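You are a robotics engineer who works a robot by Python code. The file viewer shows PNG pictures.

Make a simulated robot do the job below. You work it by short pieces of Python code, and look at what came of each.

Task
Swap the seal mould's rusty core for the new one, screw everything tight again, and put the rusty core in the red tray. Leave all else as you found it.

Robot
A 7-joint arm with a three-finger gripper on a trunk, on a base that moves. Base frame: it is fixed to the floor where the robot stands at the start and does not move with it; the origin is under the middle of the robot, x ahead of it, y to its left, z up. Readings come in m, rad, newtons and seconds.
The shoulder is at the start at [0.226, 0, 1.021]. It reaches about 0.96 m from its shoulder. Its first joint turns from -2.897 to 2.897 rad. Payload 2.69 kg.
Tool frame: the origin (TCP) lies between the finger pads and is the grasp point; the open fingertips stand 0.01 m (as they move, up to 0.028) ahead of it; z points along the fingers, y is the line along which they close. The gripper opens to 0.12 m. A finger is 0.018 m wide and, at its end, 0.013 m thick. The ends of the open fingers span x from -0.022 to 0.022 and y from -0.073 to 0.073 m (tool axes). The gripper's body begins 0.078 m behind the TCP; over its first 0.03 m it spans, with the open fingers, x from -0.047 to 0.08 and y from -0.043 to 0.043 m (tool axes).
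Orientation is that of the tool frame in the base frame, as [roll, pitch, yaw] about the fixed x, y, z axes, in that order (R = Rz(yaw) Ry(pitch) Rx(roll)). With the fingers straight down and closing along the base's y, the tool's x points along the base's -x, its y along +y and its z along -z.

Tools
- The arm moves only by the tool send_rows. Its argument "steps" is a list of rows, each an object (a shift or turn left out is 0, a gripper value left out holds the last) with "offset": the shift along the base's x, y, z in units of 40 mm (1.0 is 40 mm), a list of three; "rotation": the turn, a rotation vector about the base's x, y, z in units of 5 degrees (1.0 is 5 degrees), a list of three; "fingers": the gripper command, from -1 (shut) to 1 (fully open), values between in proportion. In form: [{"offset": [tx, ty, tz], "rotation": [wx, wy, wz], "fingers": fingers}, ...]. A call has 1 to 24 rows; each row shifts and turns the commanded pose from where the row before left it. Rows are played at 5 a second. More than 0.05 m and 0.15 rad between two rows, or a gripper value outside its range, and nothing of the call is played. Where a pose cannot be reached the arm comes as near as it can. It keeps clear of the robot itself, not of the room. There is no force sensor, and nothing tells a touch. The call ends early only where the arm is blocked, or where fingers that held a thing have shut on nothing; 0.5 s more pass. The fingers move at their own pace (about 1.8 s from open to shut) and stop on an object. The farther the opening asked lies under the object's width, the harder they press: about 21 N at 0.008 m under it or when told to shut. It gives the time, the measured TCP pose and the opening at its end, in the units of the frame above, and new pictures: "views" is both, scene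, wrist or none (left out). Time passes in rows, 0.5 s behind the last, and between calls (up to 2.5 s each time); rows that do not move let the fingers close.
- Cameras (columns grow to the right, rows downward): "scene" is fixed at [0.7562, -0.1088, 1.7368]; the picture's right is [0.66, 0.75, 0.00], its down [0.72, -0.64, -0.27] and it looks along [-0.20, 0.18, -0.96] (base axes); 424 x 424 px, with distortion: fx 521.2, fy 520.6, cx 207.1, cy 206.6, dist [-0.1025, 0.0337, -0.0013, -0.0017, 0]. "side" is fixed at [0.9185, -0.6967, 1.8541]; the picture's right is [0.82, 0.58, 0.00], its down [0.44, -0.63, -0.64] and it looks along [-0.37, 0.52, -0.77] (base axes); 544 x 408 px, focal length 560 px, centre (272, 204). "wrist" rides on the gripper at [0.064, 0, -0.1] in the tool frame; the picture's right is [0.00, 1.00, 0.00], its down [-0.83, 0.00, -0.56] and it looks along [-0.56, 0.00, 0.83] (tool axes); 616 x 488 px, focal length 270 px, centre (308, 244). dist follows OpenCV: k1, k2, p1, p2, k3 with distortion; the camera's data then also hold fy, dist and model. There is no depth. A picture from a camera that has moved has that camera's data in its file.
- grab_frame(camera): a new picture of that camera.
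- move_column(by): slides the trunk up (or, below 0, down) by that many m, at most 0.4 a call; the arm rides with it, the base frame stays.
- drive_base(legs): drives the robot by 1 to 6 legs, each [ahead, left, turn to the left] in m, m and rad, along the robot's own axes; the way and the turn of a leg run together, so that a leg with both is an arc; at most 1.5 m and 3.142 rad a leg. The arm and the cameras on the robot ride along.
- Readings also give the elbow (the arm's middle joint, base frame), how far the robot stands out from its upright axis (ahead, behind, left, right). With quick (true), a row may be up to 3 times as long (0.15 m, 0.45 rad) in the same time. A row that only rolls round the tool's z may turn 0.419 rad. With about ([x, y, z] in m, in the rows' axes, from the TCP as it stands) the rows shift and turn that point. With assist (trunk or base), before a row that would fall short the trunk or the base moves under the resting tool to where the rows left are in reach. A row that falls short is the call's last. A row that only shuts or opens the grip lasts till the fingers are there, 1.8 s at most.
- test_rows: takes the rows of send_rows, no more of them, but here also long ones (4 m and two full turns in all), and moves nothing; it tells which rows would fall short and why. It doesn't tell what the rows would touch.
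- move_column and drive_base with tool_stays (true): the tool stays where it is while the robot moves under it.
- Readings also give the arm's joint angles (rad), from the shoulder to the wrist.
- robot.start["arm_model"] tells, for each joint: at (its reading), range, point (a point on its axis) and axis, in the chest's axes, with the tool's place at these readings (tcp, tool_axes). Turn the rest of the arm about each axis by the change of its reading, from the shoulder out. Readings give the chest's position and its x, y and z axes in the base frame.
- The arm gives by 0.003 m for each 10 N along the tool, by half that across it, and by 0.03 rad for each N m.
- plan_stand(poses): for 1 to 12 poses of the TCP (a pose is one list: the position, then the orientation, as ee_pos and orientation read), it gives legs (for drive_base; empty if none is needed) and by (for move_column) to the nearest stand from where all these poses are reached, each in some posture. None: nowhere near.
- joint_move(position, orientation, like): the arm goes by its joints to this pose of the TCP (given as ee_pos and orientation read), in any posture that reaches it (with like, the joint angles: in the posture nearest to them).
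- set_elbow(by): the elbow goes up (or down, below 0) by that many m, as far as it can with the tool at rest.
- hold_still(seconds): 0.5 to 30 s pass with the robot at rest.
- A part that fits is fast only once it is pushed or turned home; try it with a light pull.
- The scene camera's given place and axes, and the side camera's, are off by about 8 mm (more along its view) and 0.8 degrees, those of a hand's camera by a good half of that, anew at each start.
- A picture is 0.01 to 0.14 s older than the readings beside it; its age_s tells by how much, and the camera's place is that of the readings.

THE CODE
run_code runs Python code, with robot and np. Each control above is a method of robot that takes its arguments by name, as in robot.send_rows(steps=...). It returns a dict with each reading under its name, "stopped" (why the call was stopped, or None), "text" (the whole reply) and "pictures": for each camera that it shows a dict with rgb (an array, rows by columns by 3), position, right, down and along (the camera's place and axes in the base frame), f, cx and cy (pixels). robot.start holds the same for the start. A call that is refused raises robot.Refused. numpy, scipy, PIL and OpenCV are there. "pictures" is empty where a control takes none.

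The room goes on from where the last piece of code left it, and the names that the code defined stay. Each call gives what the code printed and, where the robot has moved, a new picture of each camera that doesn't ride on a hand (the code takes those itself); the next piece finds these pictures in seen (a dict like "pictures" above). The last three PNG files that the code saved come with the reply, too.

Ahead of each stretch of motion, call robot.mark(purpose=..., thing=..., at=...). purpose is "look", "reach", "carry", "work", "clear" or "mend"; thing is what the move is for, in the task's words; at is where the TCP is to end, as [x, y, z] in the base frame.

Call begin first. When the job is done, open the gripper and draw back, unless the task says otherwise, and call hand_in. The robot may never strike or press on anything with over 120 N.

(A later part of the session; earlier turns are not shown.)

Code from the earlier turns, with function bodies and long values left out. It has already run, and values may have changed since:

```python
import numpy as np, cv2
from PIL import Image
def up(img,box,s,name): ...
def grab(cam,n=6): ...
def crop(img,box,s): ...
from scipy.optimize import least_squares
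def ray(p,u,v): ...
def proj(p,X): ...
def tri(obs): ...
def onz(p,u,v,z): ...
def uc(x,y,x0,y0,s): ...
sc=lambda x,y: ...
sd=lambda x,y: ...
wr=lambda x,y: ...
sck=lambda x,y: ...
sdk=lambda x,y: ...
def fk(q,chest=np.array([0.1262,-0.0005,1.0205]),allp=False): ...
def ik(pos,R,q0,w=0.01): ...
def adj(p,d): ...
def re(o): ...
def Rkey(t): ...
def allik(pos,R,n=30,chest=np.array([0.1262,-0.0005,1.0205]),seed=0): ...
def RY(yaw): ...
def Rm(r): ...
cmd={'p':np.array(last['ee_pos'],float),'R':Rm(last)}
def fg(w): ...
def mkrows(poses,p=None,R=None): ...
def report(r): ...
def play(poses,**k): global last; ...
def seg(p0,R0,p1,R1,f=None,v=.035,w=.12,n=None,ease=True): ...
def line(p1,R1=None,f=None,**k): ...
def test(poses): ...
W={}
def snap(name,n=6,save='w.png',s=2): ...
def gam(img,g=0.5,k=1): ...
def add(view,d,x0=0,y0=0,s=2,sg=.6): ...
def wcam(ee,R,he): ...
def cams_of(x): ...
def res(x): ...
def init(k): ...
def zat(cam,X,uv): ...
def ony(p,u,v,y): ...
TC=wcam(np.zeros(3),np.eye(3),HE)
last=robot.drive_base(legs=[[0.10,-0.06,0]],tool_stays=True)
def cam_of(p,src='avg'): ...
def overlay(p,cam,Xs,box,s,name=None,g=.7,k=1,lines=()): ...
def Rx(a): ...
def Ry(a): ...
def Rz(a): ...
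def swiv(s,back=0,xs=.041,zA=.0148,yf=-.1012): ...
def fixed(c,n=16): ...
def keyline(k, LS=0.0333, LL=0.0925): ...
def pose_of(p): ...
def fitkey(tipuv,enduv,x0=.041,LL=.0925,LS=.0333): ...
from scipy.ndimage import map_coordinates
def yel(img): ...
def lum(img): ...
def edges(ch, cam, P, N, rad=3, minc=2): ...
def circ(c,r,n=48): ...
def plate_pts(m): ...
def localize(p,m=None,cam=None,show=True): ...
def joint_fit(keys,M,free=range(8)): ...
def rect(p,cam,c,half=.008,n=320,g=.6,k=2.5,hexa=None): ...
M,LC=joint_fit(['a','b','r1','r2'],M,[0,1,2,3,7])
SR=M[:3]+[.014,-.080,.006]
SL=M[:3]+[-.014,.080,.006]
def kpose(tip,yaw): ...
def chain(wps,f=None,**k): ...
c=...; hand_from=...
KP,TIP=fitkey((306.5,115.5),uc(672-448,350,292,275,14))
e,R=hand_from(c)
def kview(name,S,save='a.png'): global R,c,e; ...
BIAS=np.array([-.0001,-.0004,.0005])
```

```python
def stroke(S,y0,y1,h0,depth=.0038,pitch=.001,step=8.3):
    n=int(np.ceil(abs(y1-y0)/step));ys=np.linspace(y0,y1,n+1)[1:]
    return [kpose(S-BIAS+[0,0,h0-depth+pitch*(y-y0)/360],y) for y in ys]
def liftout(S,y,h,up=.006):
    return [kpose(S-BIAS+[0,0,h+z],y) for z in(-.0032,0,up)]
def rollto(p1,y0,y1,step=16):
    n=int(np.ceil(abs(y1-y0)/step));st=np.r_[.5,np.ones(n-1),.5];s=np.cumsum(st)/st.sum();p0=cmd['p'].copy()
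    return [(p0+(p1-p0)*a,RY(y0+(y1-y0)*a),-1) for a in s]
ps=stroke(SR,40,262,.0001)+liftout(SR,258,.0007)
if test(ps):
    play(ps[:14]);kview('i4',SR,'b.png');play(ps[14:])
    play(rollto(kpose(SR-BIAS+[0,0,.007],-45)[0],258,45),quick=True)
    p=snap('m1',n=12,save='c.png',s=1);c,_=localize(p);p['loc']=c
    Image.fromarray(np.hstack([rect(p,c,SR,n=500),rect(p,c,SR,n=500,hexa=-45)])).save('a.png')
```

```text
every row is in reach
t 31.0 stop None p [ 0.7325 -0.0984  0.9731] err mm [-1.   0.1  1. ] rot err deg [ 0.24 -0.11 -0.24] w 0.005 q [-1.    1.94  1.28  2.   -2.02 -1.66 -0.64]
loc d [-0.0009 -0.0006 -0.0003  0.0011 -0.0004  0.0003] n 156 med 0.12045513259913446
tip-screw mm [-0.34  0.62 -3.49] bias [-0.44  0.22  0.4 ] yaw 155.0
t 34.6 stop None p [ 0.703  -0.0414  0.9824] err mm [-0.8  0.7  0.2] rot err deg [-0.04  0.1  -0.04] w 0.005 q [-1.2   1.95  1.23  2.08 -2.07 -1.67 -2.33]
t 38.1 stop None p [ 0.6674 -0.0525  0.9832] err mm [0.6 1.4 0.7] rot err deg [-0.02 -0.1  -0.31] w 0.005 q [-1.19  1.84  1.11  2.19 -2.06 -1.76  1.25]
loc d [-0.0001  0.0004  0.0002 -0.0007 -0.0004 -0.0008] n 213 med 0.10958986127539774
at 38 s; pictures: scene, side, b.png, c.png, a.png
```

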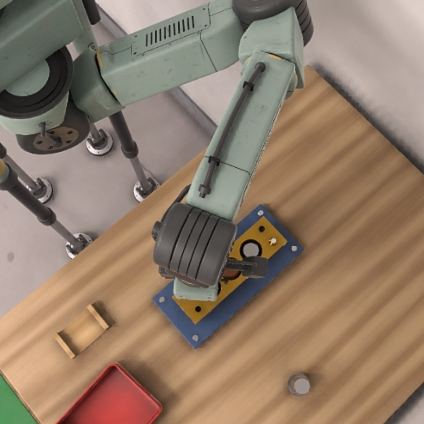

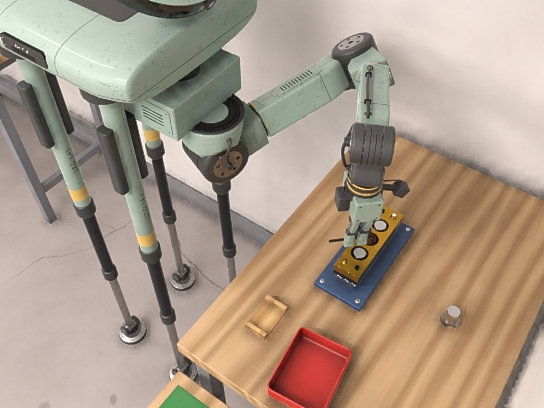

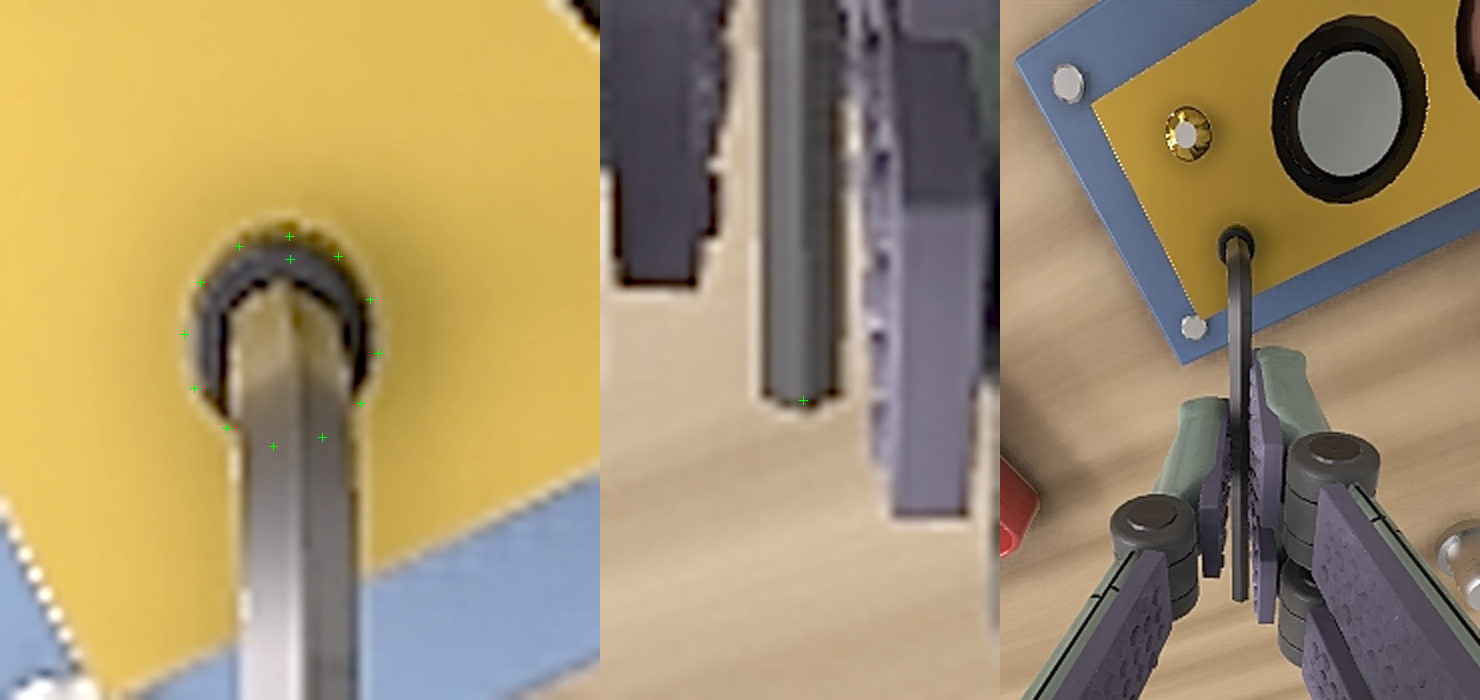

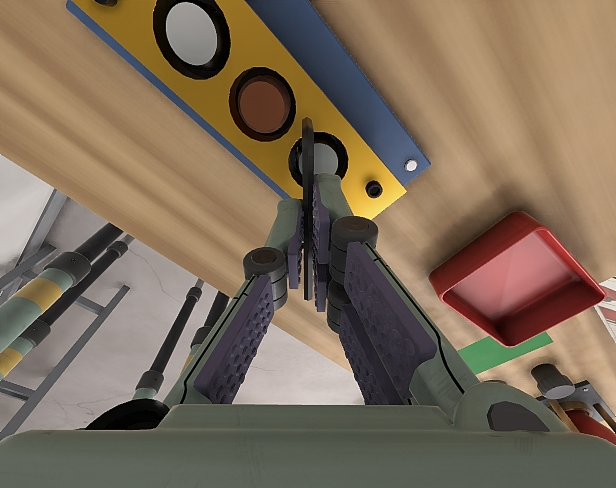

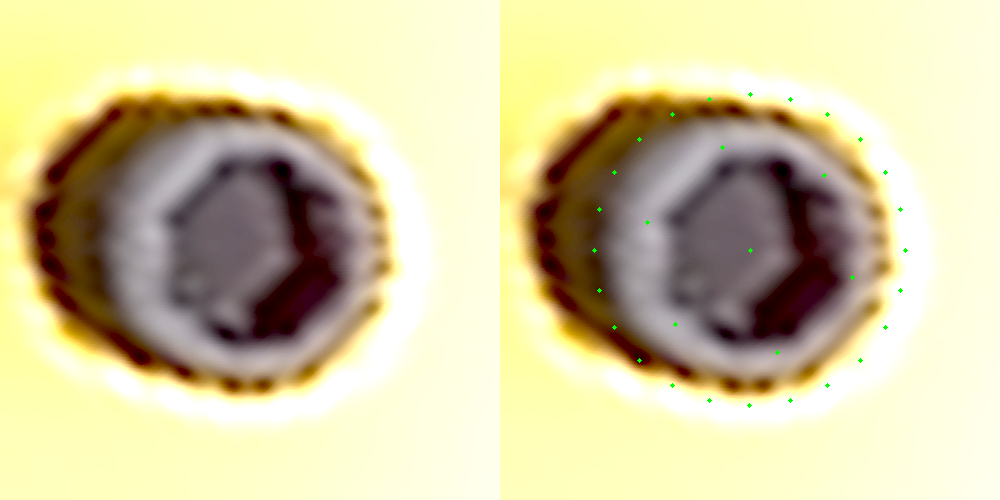

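```python
def headz(p,S,cam=None):
    cam=p['loc'] if cam is None else cam;z=M[2]+.003
    for it in range(3):
        n=120;half=.012;s=np.linspace(-half,half,n);gx,gy=np.meshgrid(s,s,indexing='ij')
        uv=proj(cam,np.stack([gx.ravel()+S[0],gy.ravel()+S[1],0*gx.ravel()+z],1)).reshape(n,n,2).astype(np.float32)
        im=cv2.remap(p['rgb'][...,0].astype(np.float32),uv[...,0],uv[...,1],cv2.INTER_LINEAR)
        ring=(np.hypot(gx,gy)>.009)&(np.hypot(gx,gy)<.011);th=np.median(im[ring])*.62
        m=(im<th).astype(np.uint8);cs,_=cv2.findContours(m,cv2.RETR_EXTERNAL,cv2.CHAIN_APPROX_NONE);h=cv2.convexHull(max(cs,key=cv2.contourArea));mo=cv2.moments(h)
        off=np.array([mo['m01'],mo['m10']])/mo['m00']/(n-1)*2*half-half
        d=(np.array([S[0],S[1]])-cam['position'][:2])/(cam['position'][2]-z);dz=off@d/(d@d);z+=dz
    return round((z-M[2]-.003)*1e3,2),'side off',round(float(off[0]*d[1]-off[1]*d[0])/np.linalg.norm(d)*1e3,2),'tan',round(np.linalg.norm(d),2)
print(headz(W['a'],SR,LC['a']),headz(W['b'],SL,LC['b']),headz(W['m1'],SR))
def biasfit(keys):
    A=[];b=[]
    for k in keys:
        p=W[k]
        if 'loc' not in p:p['loc']=localize(p,show=False)[0]
        e,R=hand_from(p['loc']);X=e+R@TIP;Xc=p['cmd'][0]+p['cmd'][1]@TIP;o=p['loc']['position']
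        dz=X[2]-Xc[2];X=o+(X-o)*(Xc[2]+.0005-o[2])/(X[2]-o[2]);Q=p['cmd'][1]
        print(k,np.degrees(np.arctan2(Q[1,0],Q[0,0])).round(),((X-Xc)*1e3).round(2)[:2],round(dz*1e3,2))
        A.append(np.hstack([np.eye(2),Q[:2,:2]]));b.append((X-Xc)[:2])
    A=np.vstack(A);b=np.concatenate(b);x=np.linalg.lstsq(A,b,rcond=None)[0];print(x*1e3,(A@x-b)*1e3);return x
biasfit(['r2','i0','i1','i2','i3','i4','m1'])
L,e1,e2=keyline(KP);ref=[L[-1]+.00285*e1+[0,KP[3],0],L[0]-.00285*e2]
Image.fromarray(np.hstack([overlay(W['m1'],TC,ref,(292,105,324,145),14,g=.5,k=1.5),overlay(W['m1'],TC,ref,(292,275,324,315),14,g=.6)])).save('a.png')
```

```text
(np.float64(0.04), 'side off', np.float64(-0.16), 'tan', np.float64(0.86)) (np.float64(-0.0), 'side off', np.float64(-0.02), 'tan', np.float64(1.05)) (np.float64(-1.51), 'side off', np.float64(-0.0), 'tan', np.float64(0.48))
r2 0.0 [ 0.07 -0.34] 0.64
i0 -5.0 [-0.3  -0.48] 0.5
i1 -5.0 [ 0.06 -0.31] 1.67
i2 -5.0 [-0.5  -0.33] 2.54
i3 40.0 [-0.38 -0.15] 0.32
i4 155.0 [-0.45  0.23] 0.4
m1 45.0 [0.46 0.83] -0.39
[-0.4303  0.0262  0.3393  0.2718] [-0.1587  0.0935  0.1834  0.2066 -0.17    0.0342  0.3888  0.0548  0.3807  0.1816 -0.1697  0.1893 -0.4544 -0.76  ]
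at 38 s; pictures: a.png
```

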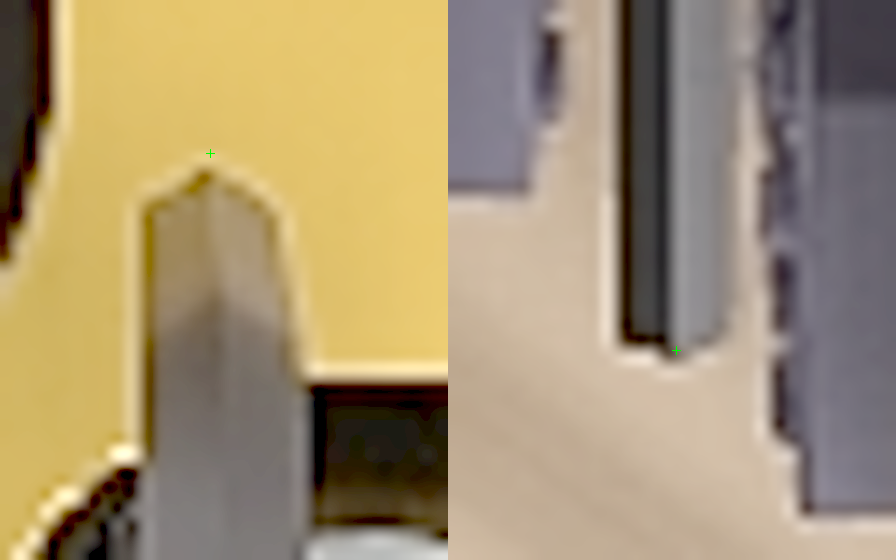

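```python
def headz(p,S,cam=None,dbg=None):
    cam=p['loc'] if cam is None else cam;z=M[2]+.003
    for it in range(3):
        n=240;half=.012;s=np.linspace(-half,half,n);gx,gy=np.meshgrid(s,s,indexing='ij')
        uv=proj(cam,np.stack([gx.ravel()+S[0],gy.ravel()+S[1],0*gx.ravel()+z],1)).reshape(n,n,2).astype(np.float32)
        im=cv2.remap(p['rgb'][...,0].astype(np.float32),uv[...,0],uv[...,1],cv2.INTER_LINEAR)
        ring=(np.hypot(gx,gy)>.009)&(np.hypot(gx,gy)<.011);th=np.median(im[ring])*.5
        m=((im<th)&(np.hypot(gx,gy)<.0095)).astype(np.uint8);h=cv2.convexHull(cv2.findNonZero(m));mo=cv2.moments(h)
        off=np.array([mo['m01'],mo['m10']])/mo['m00']/(n-1)*2*half-half
        d=(np.array([S[0],S[1]])-cam['position'][:2])/(cam['position'][2]-z);dz=off@d/(d@d);z+=dz
    if dbg is not None:
        o=np.ascontiguousarray(np.clip(im,0,255).astype(np.uint8));cv2.polylines(o,[h],True,255);dbg.append(o)
    return 'rise %.2f side %.2f tan %.2f'%((z-M[2]-.003)*1e3,(off[0]*d[1]-off[1]*d[0])/np.linalg.norm(d)*1e3,np.linalg.norm(d))
dbg=[]
print(headz(W['a'],SR,LC['a'],dbg),headz(W['b'],SL,LC['b'],dbg),headz(W['m1'],SR,None,dbg),sep='\n')
Image.fromarray(np.hstack(dbg)).save('a.png')
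overlay(W['m1'],W['m1']['loc'],plate_pts(M)[0],(200,50,420,230),5,'b.png');
KP,TIP=fitkey(uc(209,168,292,105,14),uc(675-448,361,292,275,14),x0=.0404)
```

```text
rise 0.07 side -0.15 tan 0.86
rise -0.02 side -0.01 tan 1.05
rise -0.13 side 0.03 tan 0.48
key [ 0.0404  0.019   0.1301 -0.0009] tip [ 0.0403 -0.0009  0.0523] [ 0.     -0.004   0.001  -0.0181  0.0434]
at 38 s; pictures: a.png, b.png
```

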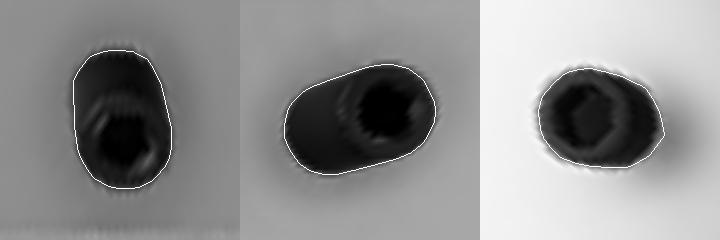

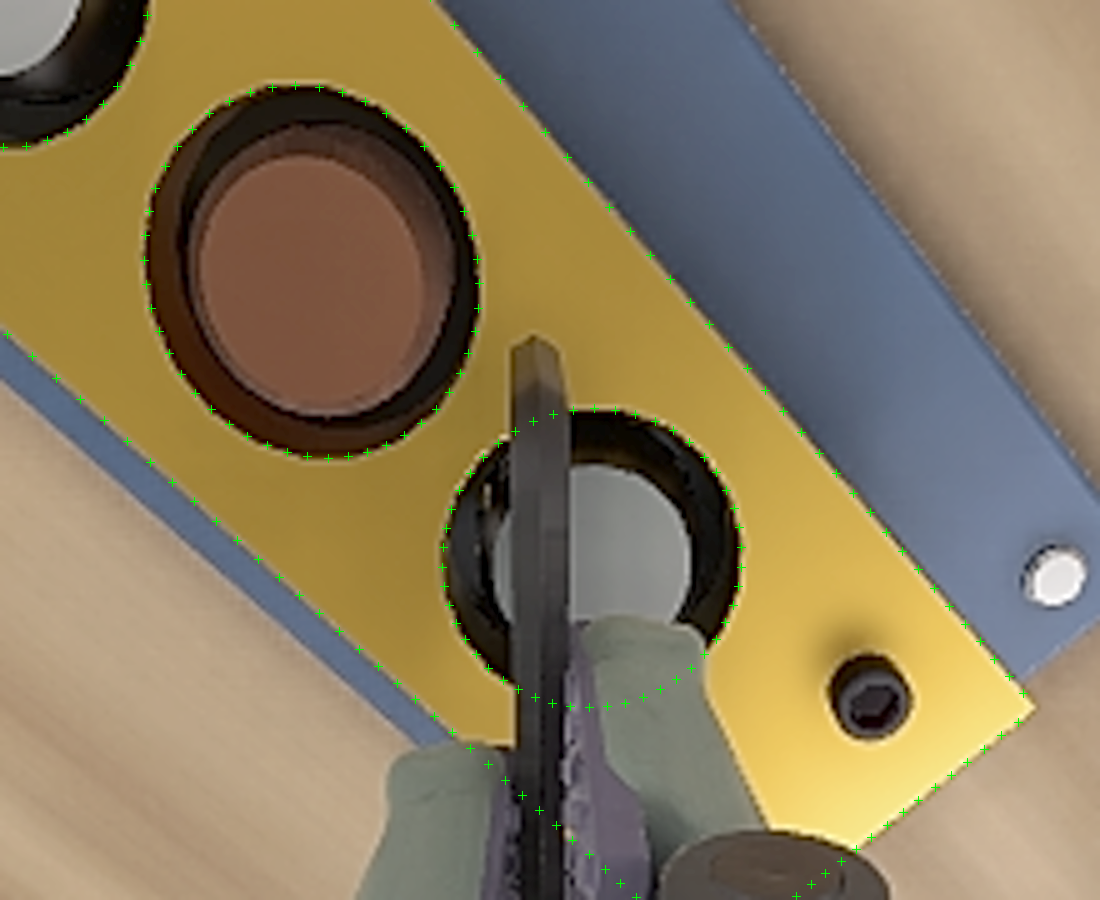

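```python
def headz(p,S,cam=None,h=0.):
    cam=p['loc'] if cam is None else cam;ch=-p['rgb'][...,0].astype(float)
    d=S-cam['position'];d[2]=0;tn=np.linalg.norm(d)/(cam['position'][2]-S[2]);d/=np.linalg.norm(d);t=np.cross(d,[0,0,1.]);N=circ(S,1)[1];far=N@d>0
    def pp(x):
        P=S+x[1]*N+x[2]*t;P[:,2]=M[2]+x[0]+np.where(far,.0057,.0002);return P
    x=np.array([h,.005,0])
    for rad in(3,2,1.5):
        E,n,ok=edges(ch,cam,pp(x),N,rad,5)
        r=least_squares(lambda x:((proj(cam,pp(x)[ok])-E[ok])*n[ok]).sum(1)/.3,x,loss='cauchy',x_scale=.001);x=r.x
    print('rise %.2f r %.2f side %.2f'%tuple(x*1e3),'tan %.2f'%tn,'n',ok.sum(),'med %.2f'%(np.median(abs(r.fun))*.3));return x[0]
headz(W['a'],SR,LC['a']);headz(W['b'],SL,LC['b']);headz(W['m1'],SR)
play(rollto(kpose(SR-BIAS+[0,0,.0055],-45)[0],45,-45)+[kpose(SR-BIAS+[0,0,.003],-45)],quick=True)
kview('j0',SR+[0,0,.0007])
```

```text
rise -0.06 r 4.72 side -0.07 tan 0.87 n 48 med 0.04
rise -0.08 r 4.81 side -0.04 tan 1.07 n 48 med 0.11
rise 0.23 r 4.78 side 0.02 tan 0.49 n 48 med 0.06
t 39.9 stop None p [ 0.6679 -0.0531  0.9776] err mm [ 0.8  1.1 -0.4] rot err deg [-0.19  0.02 -0.21] w 0.005 q [-1.16  1.78  1.1   2.19 -2.03 -1.81  2.8 ]
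loc d [-0.0001 -0.0002 -0.0003 -0.0002  0.0008  0.0009] n 255 med 0.12243346187006726
tip-screw mm [0.47 0.83 1.86] bias [0.37 0.43 0.06] yaw -45.1
at 40 s; pictures: scene, side, a.png
```

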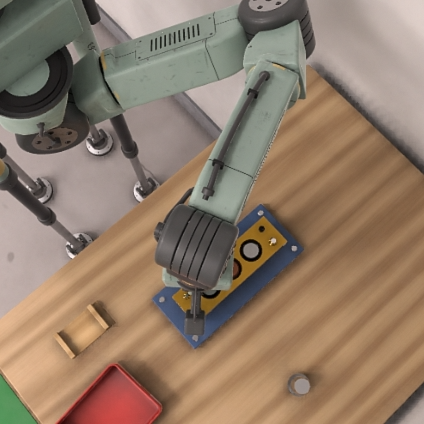

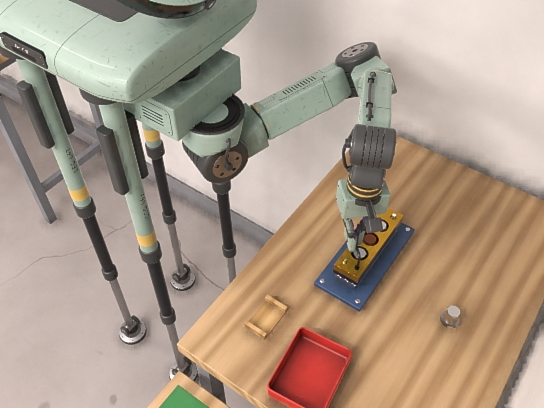

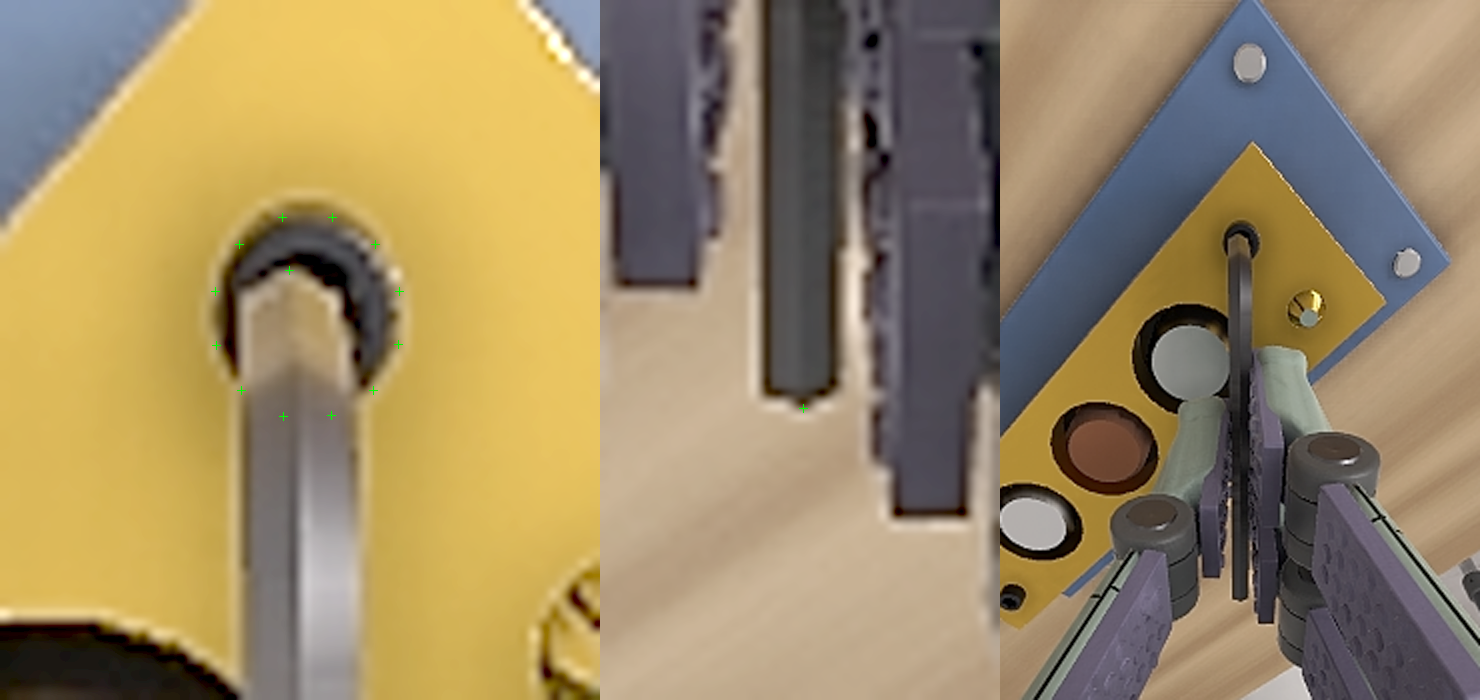

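```python
BIAS=np.array([.00037,.00043,.0001])
def insert(S,y,h):return [kpose(S-BIAS+[0,0,h+z],y) for z in(.0012,-.0005,-.002,-.0032,-.004)]
play(insert(SR,-45.5,.0005));kview('j1',SR+[0,0,.0005])
```

```text
t 41.2 stop None p [ 0.6667 -0.0535  0.9716] err mm [-0.2  1.3 -0.3] rot err deg [-0.31 -0.09 -0.11] w 0.005 q [-1.16  1.77  1.11  2.2  -2.02 -1.8   2.8 ]
loc d [ 0.      0.0001 -0.0007 -0.0015  0.0016  0.0007] n 250 med 0.1197244802753073
tip-screw mm [-0.07  0.19 -3.91] bias [0.3  0.62 0.19] yaw -45.5
at 41 s; pictures: scene, side, a.png
```

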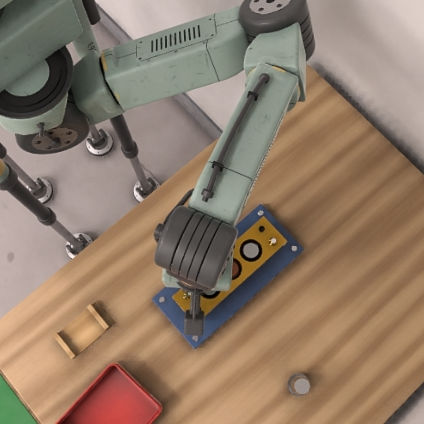

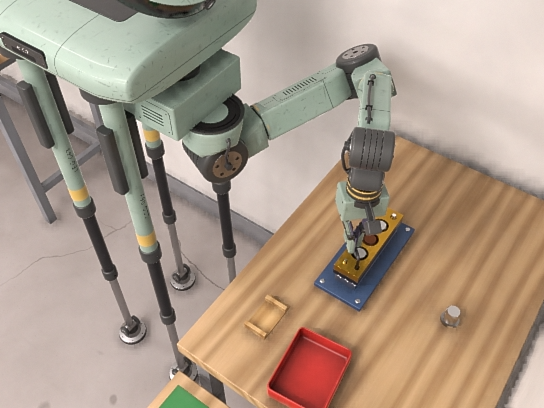

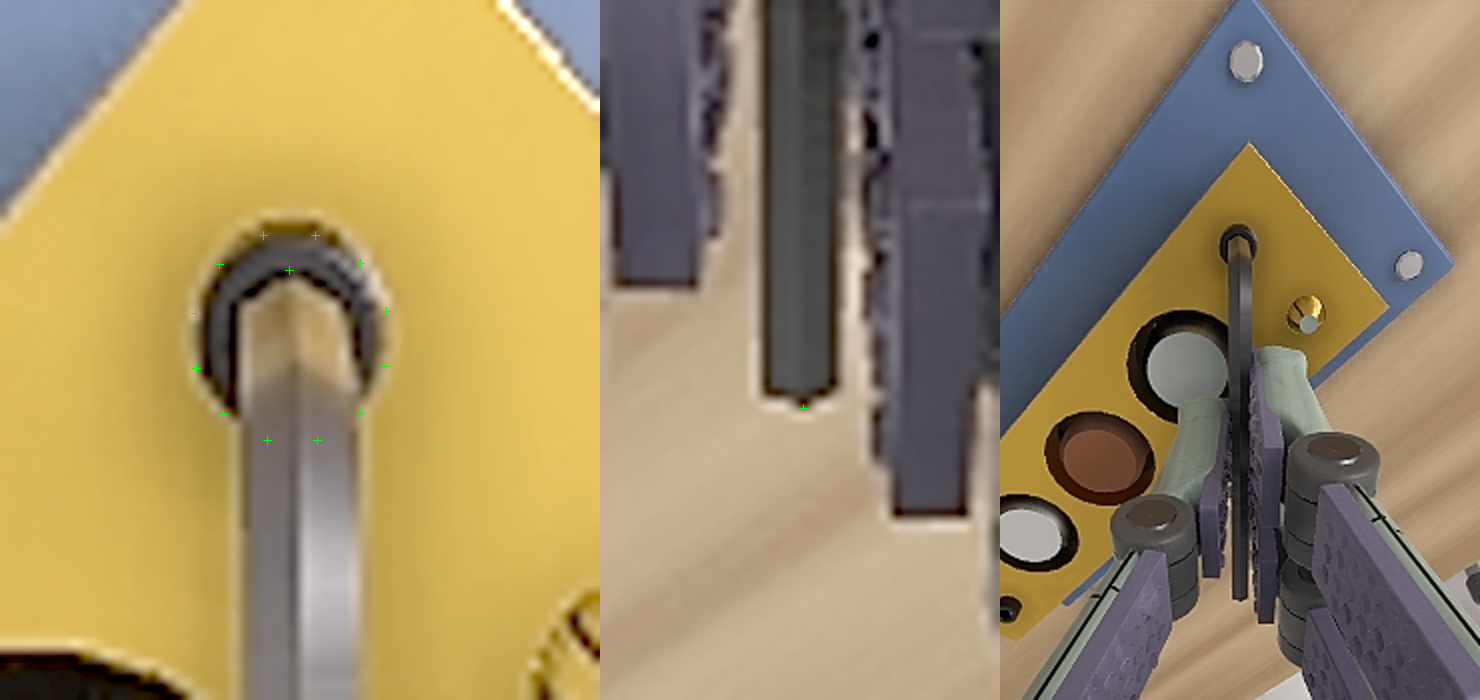

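```python
def keycrops(p):
    L,e1,e2=keyline(KP);ref=[L[-1]+.00285*e1+[0,KP[3],0],L[0]-.00285*e2]
    return np.hstack([overlay(p,TC,ref,(292,105,324,145),14,g=.5,k=1.5),overlay(p,TC,ref,(292,275,324,315),14,g=.6)])
def mview(name,S,h,hexa):
    p=snap(name,n=12,save=None);p['loc']=localize(p)[0];h=headz(p,S,h=h)
    Image.fromarray(np.hstack([keycrops(p),rect(p,p['loc'],S+[0,0,h-.0003],n=560,hexa=hexa)])).save('b.png');return h
BIAS=np.array([.0001,.0004,.0001])
ps=stroke(SR,-45.5,261,.0005,depth=.004)+liftout(SR,257,.0012)
play(ps)
play(rollto(kpose(SR-BIAS+[0,0,.008],-45)[0],257,45),quick=True)
h=mview('m2',SR,.001,-45)
```

```text
t 46.3 stop None p [ 0.7329 -0.0999  0.9716] err mm [ 0.5  0.3 -0.8] rot err deg [ 0.   -0.19  0.07] w 0.005 q [-0.99  1.92  1.27  2.   -2.01 -1.68 -0.62]
t 50.0 stop None p [ 0.7045 -0.0424  0.9807] err mm [ 0.3  1.  -1.9] rot err deg [-0.26  0.15 -0.13] w 0.005 q [-1.19  1.93  1.22  2.07 -2.06 -1.68 -2.32]
t 53.4 stop None p [ 0.6673 -0.0545  0.9834] err mm [0.4 0.5 0. ] rot err deg [-0.06 -0.15 -0.14] w 0.005 q [-1.18  1.83  1.11  2.18 -2.05 -1.78  1.24]
loc d [-0.0002 -0.      0.0001 -0.0002 -0.0022  0.0003] n 214 med 0.12159955714346365
rise 1.06 r 4.79 side 0.03 tan 0.48 n 48 med 0.11
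at 53 s; pictures: scene, side, b.png
```

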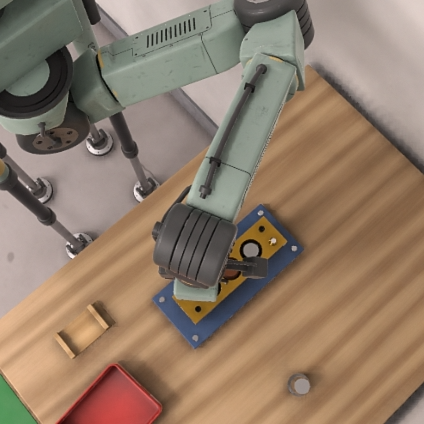

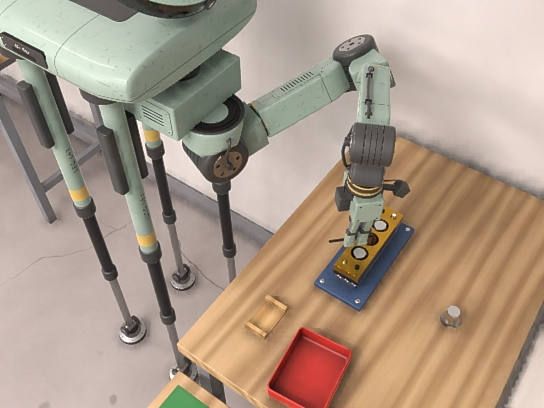

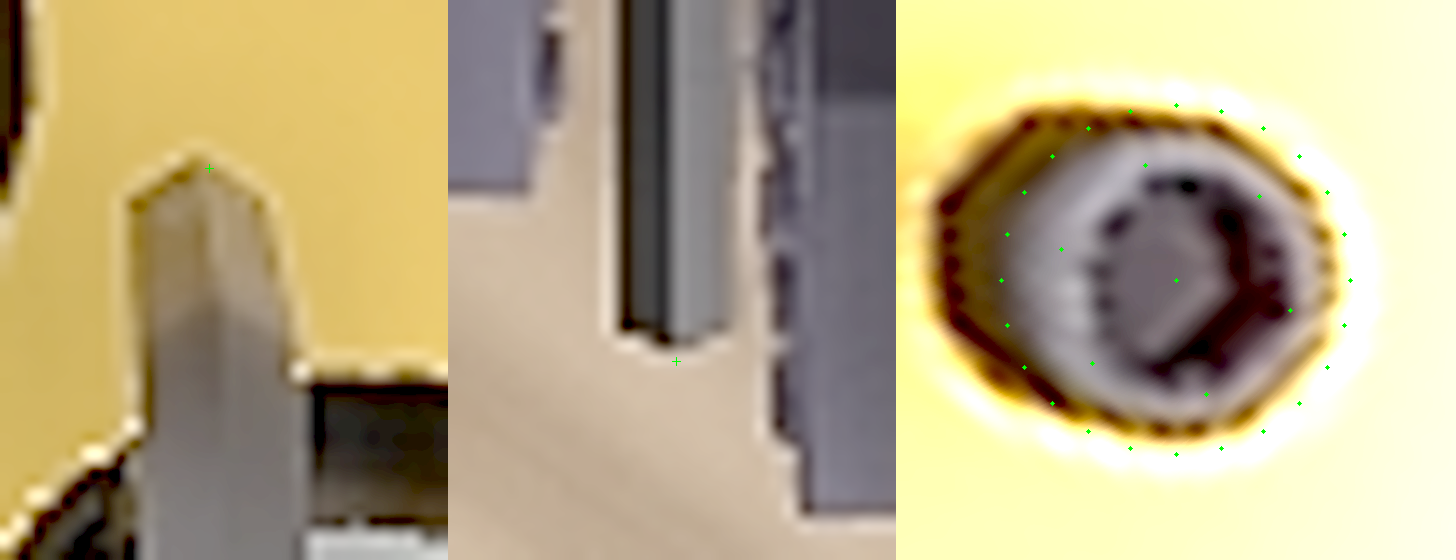

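```python
def autokey(p,setit=True):
    global KP,TIP
    P=[];N=[]
    for s in(-1,1):
        a=np.array([.00285,0,0]);b=np.array([.00142,s*.00247,0])
        for t in np.linspace(.2,.85,8):P.append(a+(b-a)*t);N.append([np.cos(np.pi/6),s*.5,0])
    P=np.array(P);N=np.array(N);ch=-p['rgb'][...,0].astype(float);x=np.zeros(2)
    for rad in(3,2):
        E,n,ok=edges(ch,TC,P+TIP+np.r_[x,0],N,rad,4)
        r=least_squares(lambda x:((proj(TC,P[ok]+TIP+np.r_[x,0])-E[ok])*n[ok]).sum(1)/.3,x,loss='cauchy',x_scale=.001);x=r.x
    tuv=proj(TC,TIP+np.r_[x,0]+[.00285,0,0])[0]
    v=np.arange(285,315,.1);l=np.mean([map_coordinates(lum(p['rgb']),[v,0*v+u],order=3) for u in(306,307,308)],0);g=l[10:]-l[:-10];ev=v[5:-5][g.argmax()]+.35
    print('tipuv',tuv,'end',round(ev,2),'n',ok.sum(),'med %.2f'%(np.median(abs(r.fun))*.3))
    def f(k):
        L,e1,e2=keyline(k);t=L[-1]+.00285*e1+[0,k[3],0];en=L[0]-.00285*e2
        return np.r_[(proj(TC,t)[0]-tuv)/.1,(proj(TC,en)[0,1]-ev)/.4,(k[0]-KP[0])/.0005,(k[1]-k[0]*np.radians(k[2])-.0192)/.0003,(k[2]-KP[2])/1.5]
    k=least_squares(f,KP,x_scale=[.001,.001,1,.001]).x;t=keyline(k)[0][-1]+[0,k[3],0];print('key',k,'tip',t*1e3)
    if setit:KP,TIP=k,t
autokey(W['m1'],False);autokey(W['m2'])
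def reenter(S,h,y,name,yfrom=None):
    global BIAS
    yfrom=y+90 if yfrom is None else yfrom
    play(rollto(kpose(S-BIAS+[0,0,h+.005],y)[0],yfrom,y)+[kpose(S-BIAS+[0,0,h+.0025],y)],quick=True)
    b=kview(name+'0',S+[0,0,h],'c.png');BIAS=np.r_[b[:2],np.clip(b[2],-.0005,.0007)]
    play(insert(S,y,h));b=kview(name+'1',S+[0,0,h]);return b[2]-BIAS[2]
BIAS=np.array([.0003,.0005,.0001])
print(reenter(SR,h,-45,'k'))
```

```text
tipuv [306.4148 116.3367] end 300.35 n 16 med 0.11
key [ 0.0406  0.0194  0.4499 -0.0009] tip [40.3388 -0.9089 52.7215]
tipuv [305.6187 115.5338] end 299.85 n 16 med 0.02
key [ 0.0408  0.0191  0.0941 -0.0013] tip [40.7588 -1.3149 52.4351]
t 55.3 stop None p [ 0.6666 -0.0535  0.9788] err mm [ 0.5  1.6 -0.3] rot err deg [-0.06  0.06 -0.38] w 0.005 q [-1.16  1.76  1.09  2.2  -2.02 -1.83  2.79]
loc d [ 0.0001 -0.0003  0.0004 -0.0011  0.0002  0.0015] n 253 med 0.12207493858707397
tip-screw mm [-0.22  1.09  1.77] bias [ 0.08  1.59 -0.63] yaw -45.3
t 56.6 stop None p [ 0.6652 -0.0551  0.9728] err mm [-1.1  1.1 -0.4] rot err deg [-0.15 -0.1  -0.15] w 0.005 q [-1.15  1.75  1.1   2.2  -2.01 -1.82  2.78]
loc d [-0.0006  0.     -0.0003 -0.002   0.0008  0.0011] n 256 med 0.12229813034667805
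tip-screw mm [-0.23  0.1  -3.72] bias [-0.15  1.69 -0.22] yaw -45.1
0.00027918713504224103
at 57 s; pictures: scene, side, c.png, a.png
```

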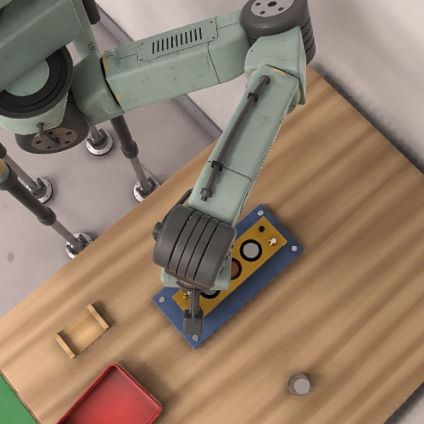

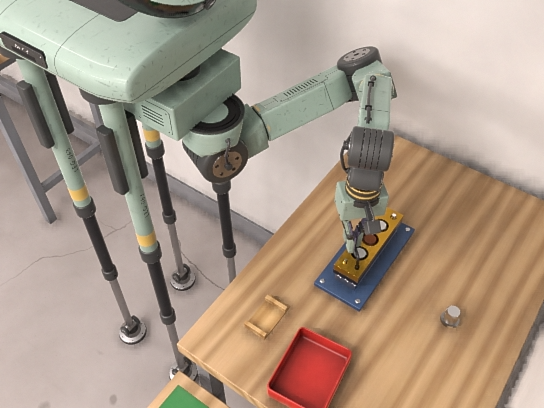

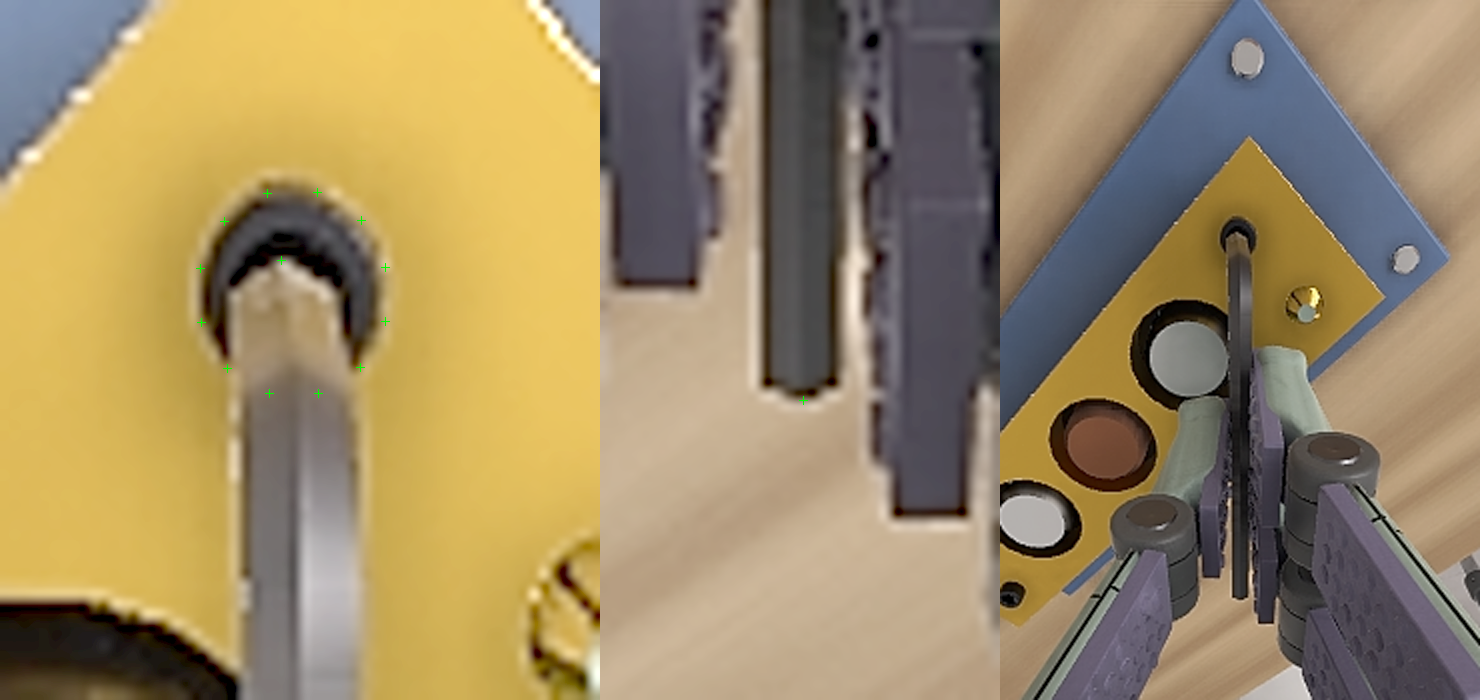

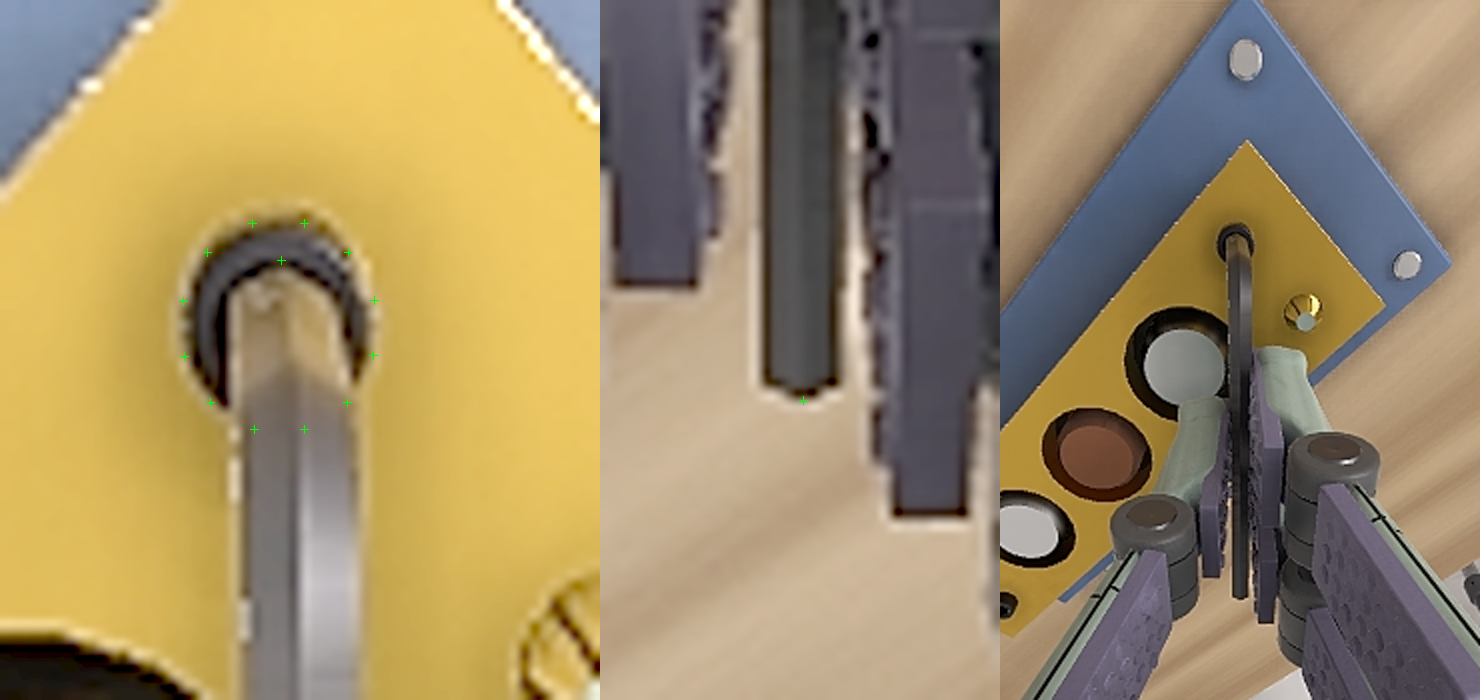

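```python
def unscrew(S,h,y0,name,y1=None):
    y1=y0+306 if y1 is None else y1;yn=y1-306
    ps=stroke(S,y0,y1,h,depth=.004)+liftout(S,y1-4,h+.0008)
    play(ps[:20]);kview(name+'s',S+[0,0,h+.0004]);play(ps[20:])
    play(rollto(kpose(S-BIAS+[0,0,h+.0075],yn)[0],y1-4,yn+90),quick=True)
    h2=mview(name,S,h+.0008,yn);autokey(W[name]);print(last['chest position'],last['robot x, y, heading']);return h2
BIAS=np.array([0,.0014,-.0004])
h=unscrew(SR,h,-45,'m3')
```

```text
t 61.1 stop None p [ 0.7179 -0.117   0.9745] err mm [0.  1.4 1. ] rot err deg [-0.13 -0.12  0.03] w 0.005 q [-0.97  1.93  1.26  2.04 -2.03 -1.66 -0.1 ]
loc d [-0.0001 -0.0007  0.0002  0.0002 -0.0007  0.0006] n 90 med 0.10884324911916324
tip-screw mm [ 0.34  0.22 -4.09] bias [ 0.34  1.62 -0.55] yaw 120.4
t 65.6 stop None p [ 0.7037 -0.0415  0.9825] err mm [-0.3  2.4 -1.4] rot err deg [-0.15 -0.12 -0.13] w 0.005 q [-1.19  1.92  1.21  2.08 -2.06 -1.7  -2.33]
t 69.0 stop None p [ 0.6648 -0.0553  0.9835] err mm [-1.6  0.7 -1.1] rot err deg [ 0.02 -0.23 -0.14] w 0.005 q [-1.18  1.83  1.11  2.19 -2.06 -1.77  1.24]
loc d [-0.0002 -0.0001  0.0003  0.0002 -0.0001 -0.0005] n 212 med 0.12464383750543351
rise 2.07 r 4.79 side 0.02 tan 0.47 n 48 med 0.01
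tipuv [304.3008 115.5508] end 299.85 n 16 med 0.11
key [ 0.041   0.0194  0.4373 -0.002 ] tip [40.709  -1.9981 52.7302]
[0.2254, -0.0599, 1.0213] [0.0977, -0.0563, 0.002]
at 69 s; pictures: scene, side, a.png, b.png
```

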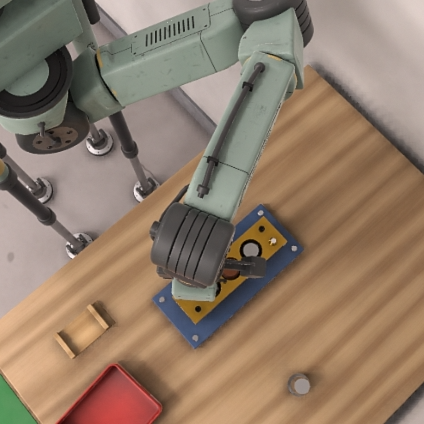

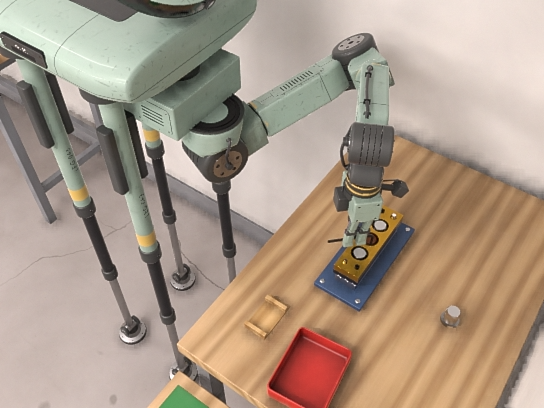

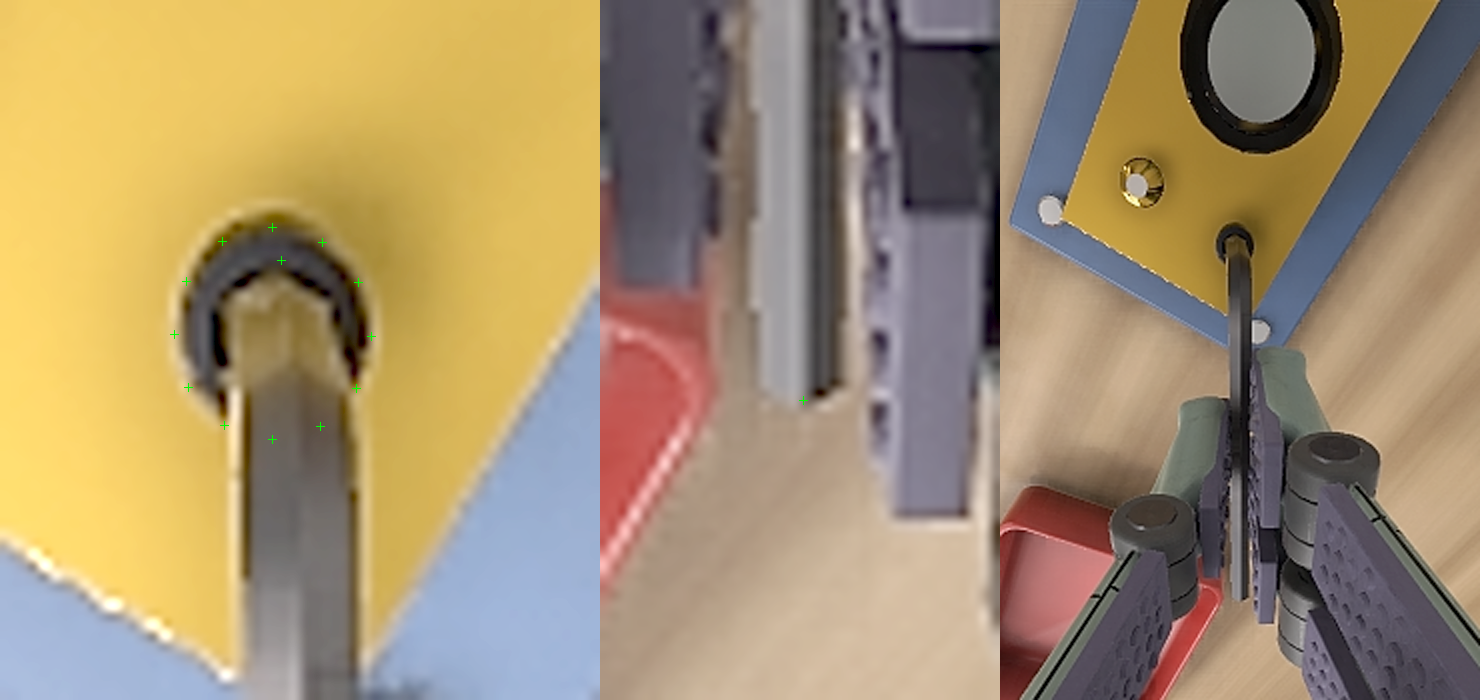

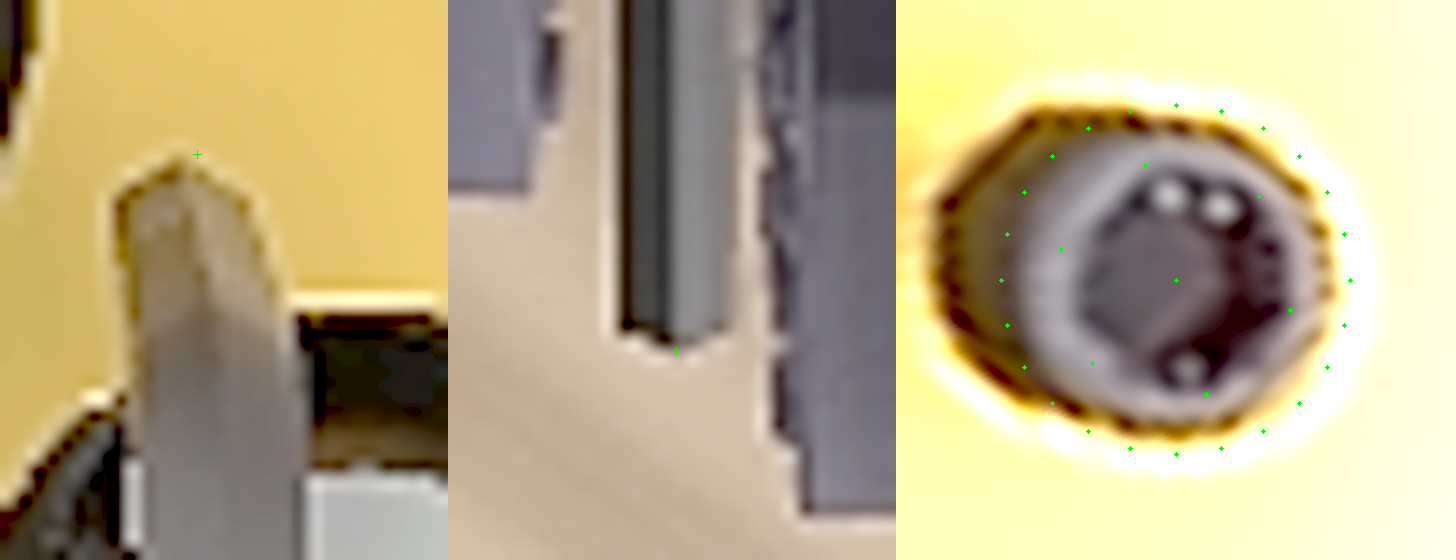

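```python
def stroke(S,y0,y1,h0,depth=.004,pitch=.001,step=8.3,yt=None):
    global TIP
    n=int(np.ceil(abs(y1-y0)/step));ys=np.linspace(y0,y1,n+1)[1:];T0=TIP.copy();out=[]
    yt=(.0004 if y1>y0 else -.0004) if yt is None else yt
    for i,y in enumerate(ys):
        TIP=T0.copy();TIP[1]+=(yt-T0[1])*min(1,(i+1)/16)
        out.append(kpose(S-BIAS+[0,0,h0-depth+pitch*(y-y0)/360],y))
    KP[3]=TIP[1]
    return out
dz=reenter(SR,h,-44,'l')
if dz<.0018: h=unscrew(SR,h,-44,'m4',261)
```

```text
t 70.9 stop None p [ 0.6652 -0.0568  0.9793] err mm [-0.3  0.3 -1.6] rot err deg [-0.15 -0.02 -0.29] w 0.005 q [-1.16  1.78  1.09  2.2  -2.03 -1.82  2.76]
loc d [-0.0003  0.0002  0.0005 -0.0033  0.0016  0.0012] n 258 med 0.12357718958917868
tip-screw mm [-1.03 -0.15  0.4 ] bias [-1.03  1.25 -2.5 ] yaw -44.2
t 72.1 stop None p [ 0.6652 -0.0553  0.9749] err mm [-1.3  1.6  0.4] rot err deg [-0.22 -0.18 -0.18] w 0.005 q [-1.16  1.78  1.11  2.2  -2.02 -1.8   2.77]
loc d [-0.0003 -0.0001 -0.0003 -0.0018  0.0018 -0.0003] n 257 med 0.12380669550445367
tip-screw mm [ 0.27  0.78 -3.19] bias [-0.76  2.03  0.31] yaw -44.0
t 76.5 stop None p [ 0.717  -0.1179  0.9721] err mm [-0.7  1.  -2.8] rot err deg [-0.1   0.18 -0.43] w 0.005 q [-0.97  1.94  1.27  2.04 -2.04 -1.66 -0.1 ]
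loc d [-0.0003 -0.     -0.0012  0.0003 -0.0017  0.0021] n 88 med 0.10408704343522585
tip-screw mm [ 1.01  0.06 -5.59] bias [-0.02  1.32 -2.15] yaw 120.5
t 80.9 stop None p [ 0.7063 -0.0436  0.9826] err mm [-0.4  0.6 -2.7] rot err deg [-0.05  0.05 -0.36] w 0.005 q [-1.18  1.93  1.22  2.07 -2.06 -1.68 -2.32]
t 84.2 stop None p [ 0.6685 -0.054   0.9833] err mm [-0.2  0.7 -2.7] rot err deg [ 0.02 -0.23 -0.42] w 0.005 q [-1.18  1.83  1.11  2.18 -2.05 -1.78  1.24]
loc d [ 0.0004 -0.     -0.0002 -0.0002 -0.0012 -0.0009] n 213 med 0.12073315100984916
rise 2.76 r 4.79 side 0.03 tan 0.48 n 48 med 0.01
tipuv [308.7933 114.7581] end 299.35 n 16 med 0.05
key [0.0413 0.0193 0.274  0.0003] tip [41.099   0.3177 52.6119]
[0.2255, -0.06, 1.0213] [0.0977, -0.0563, 0.002]
at 84 s; pictures: scene, side, c.png, a.png, b.png
```

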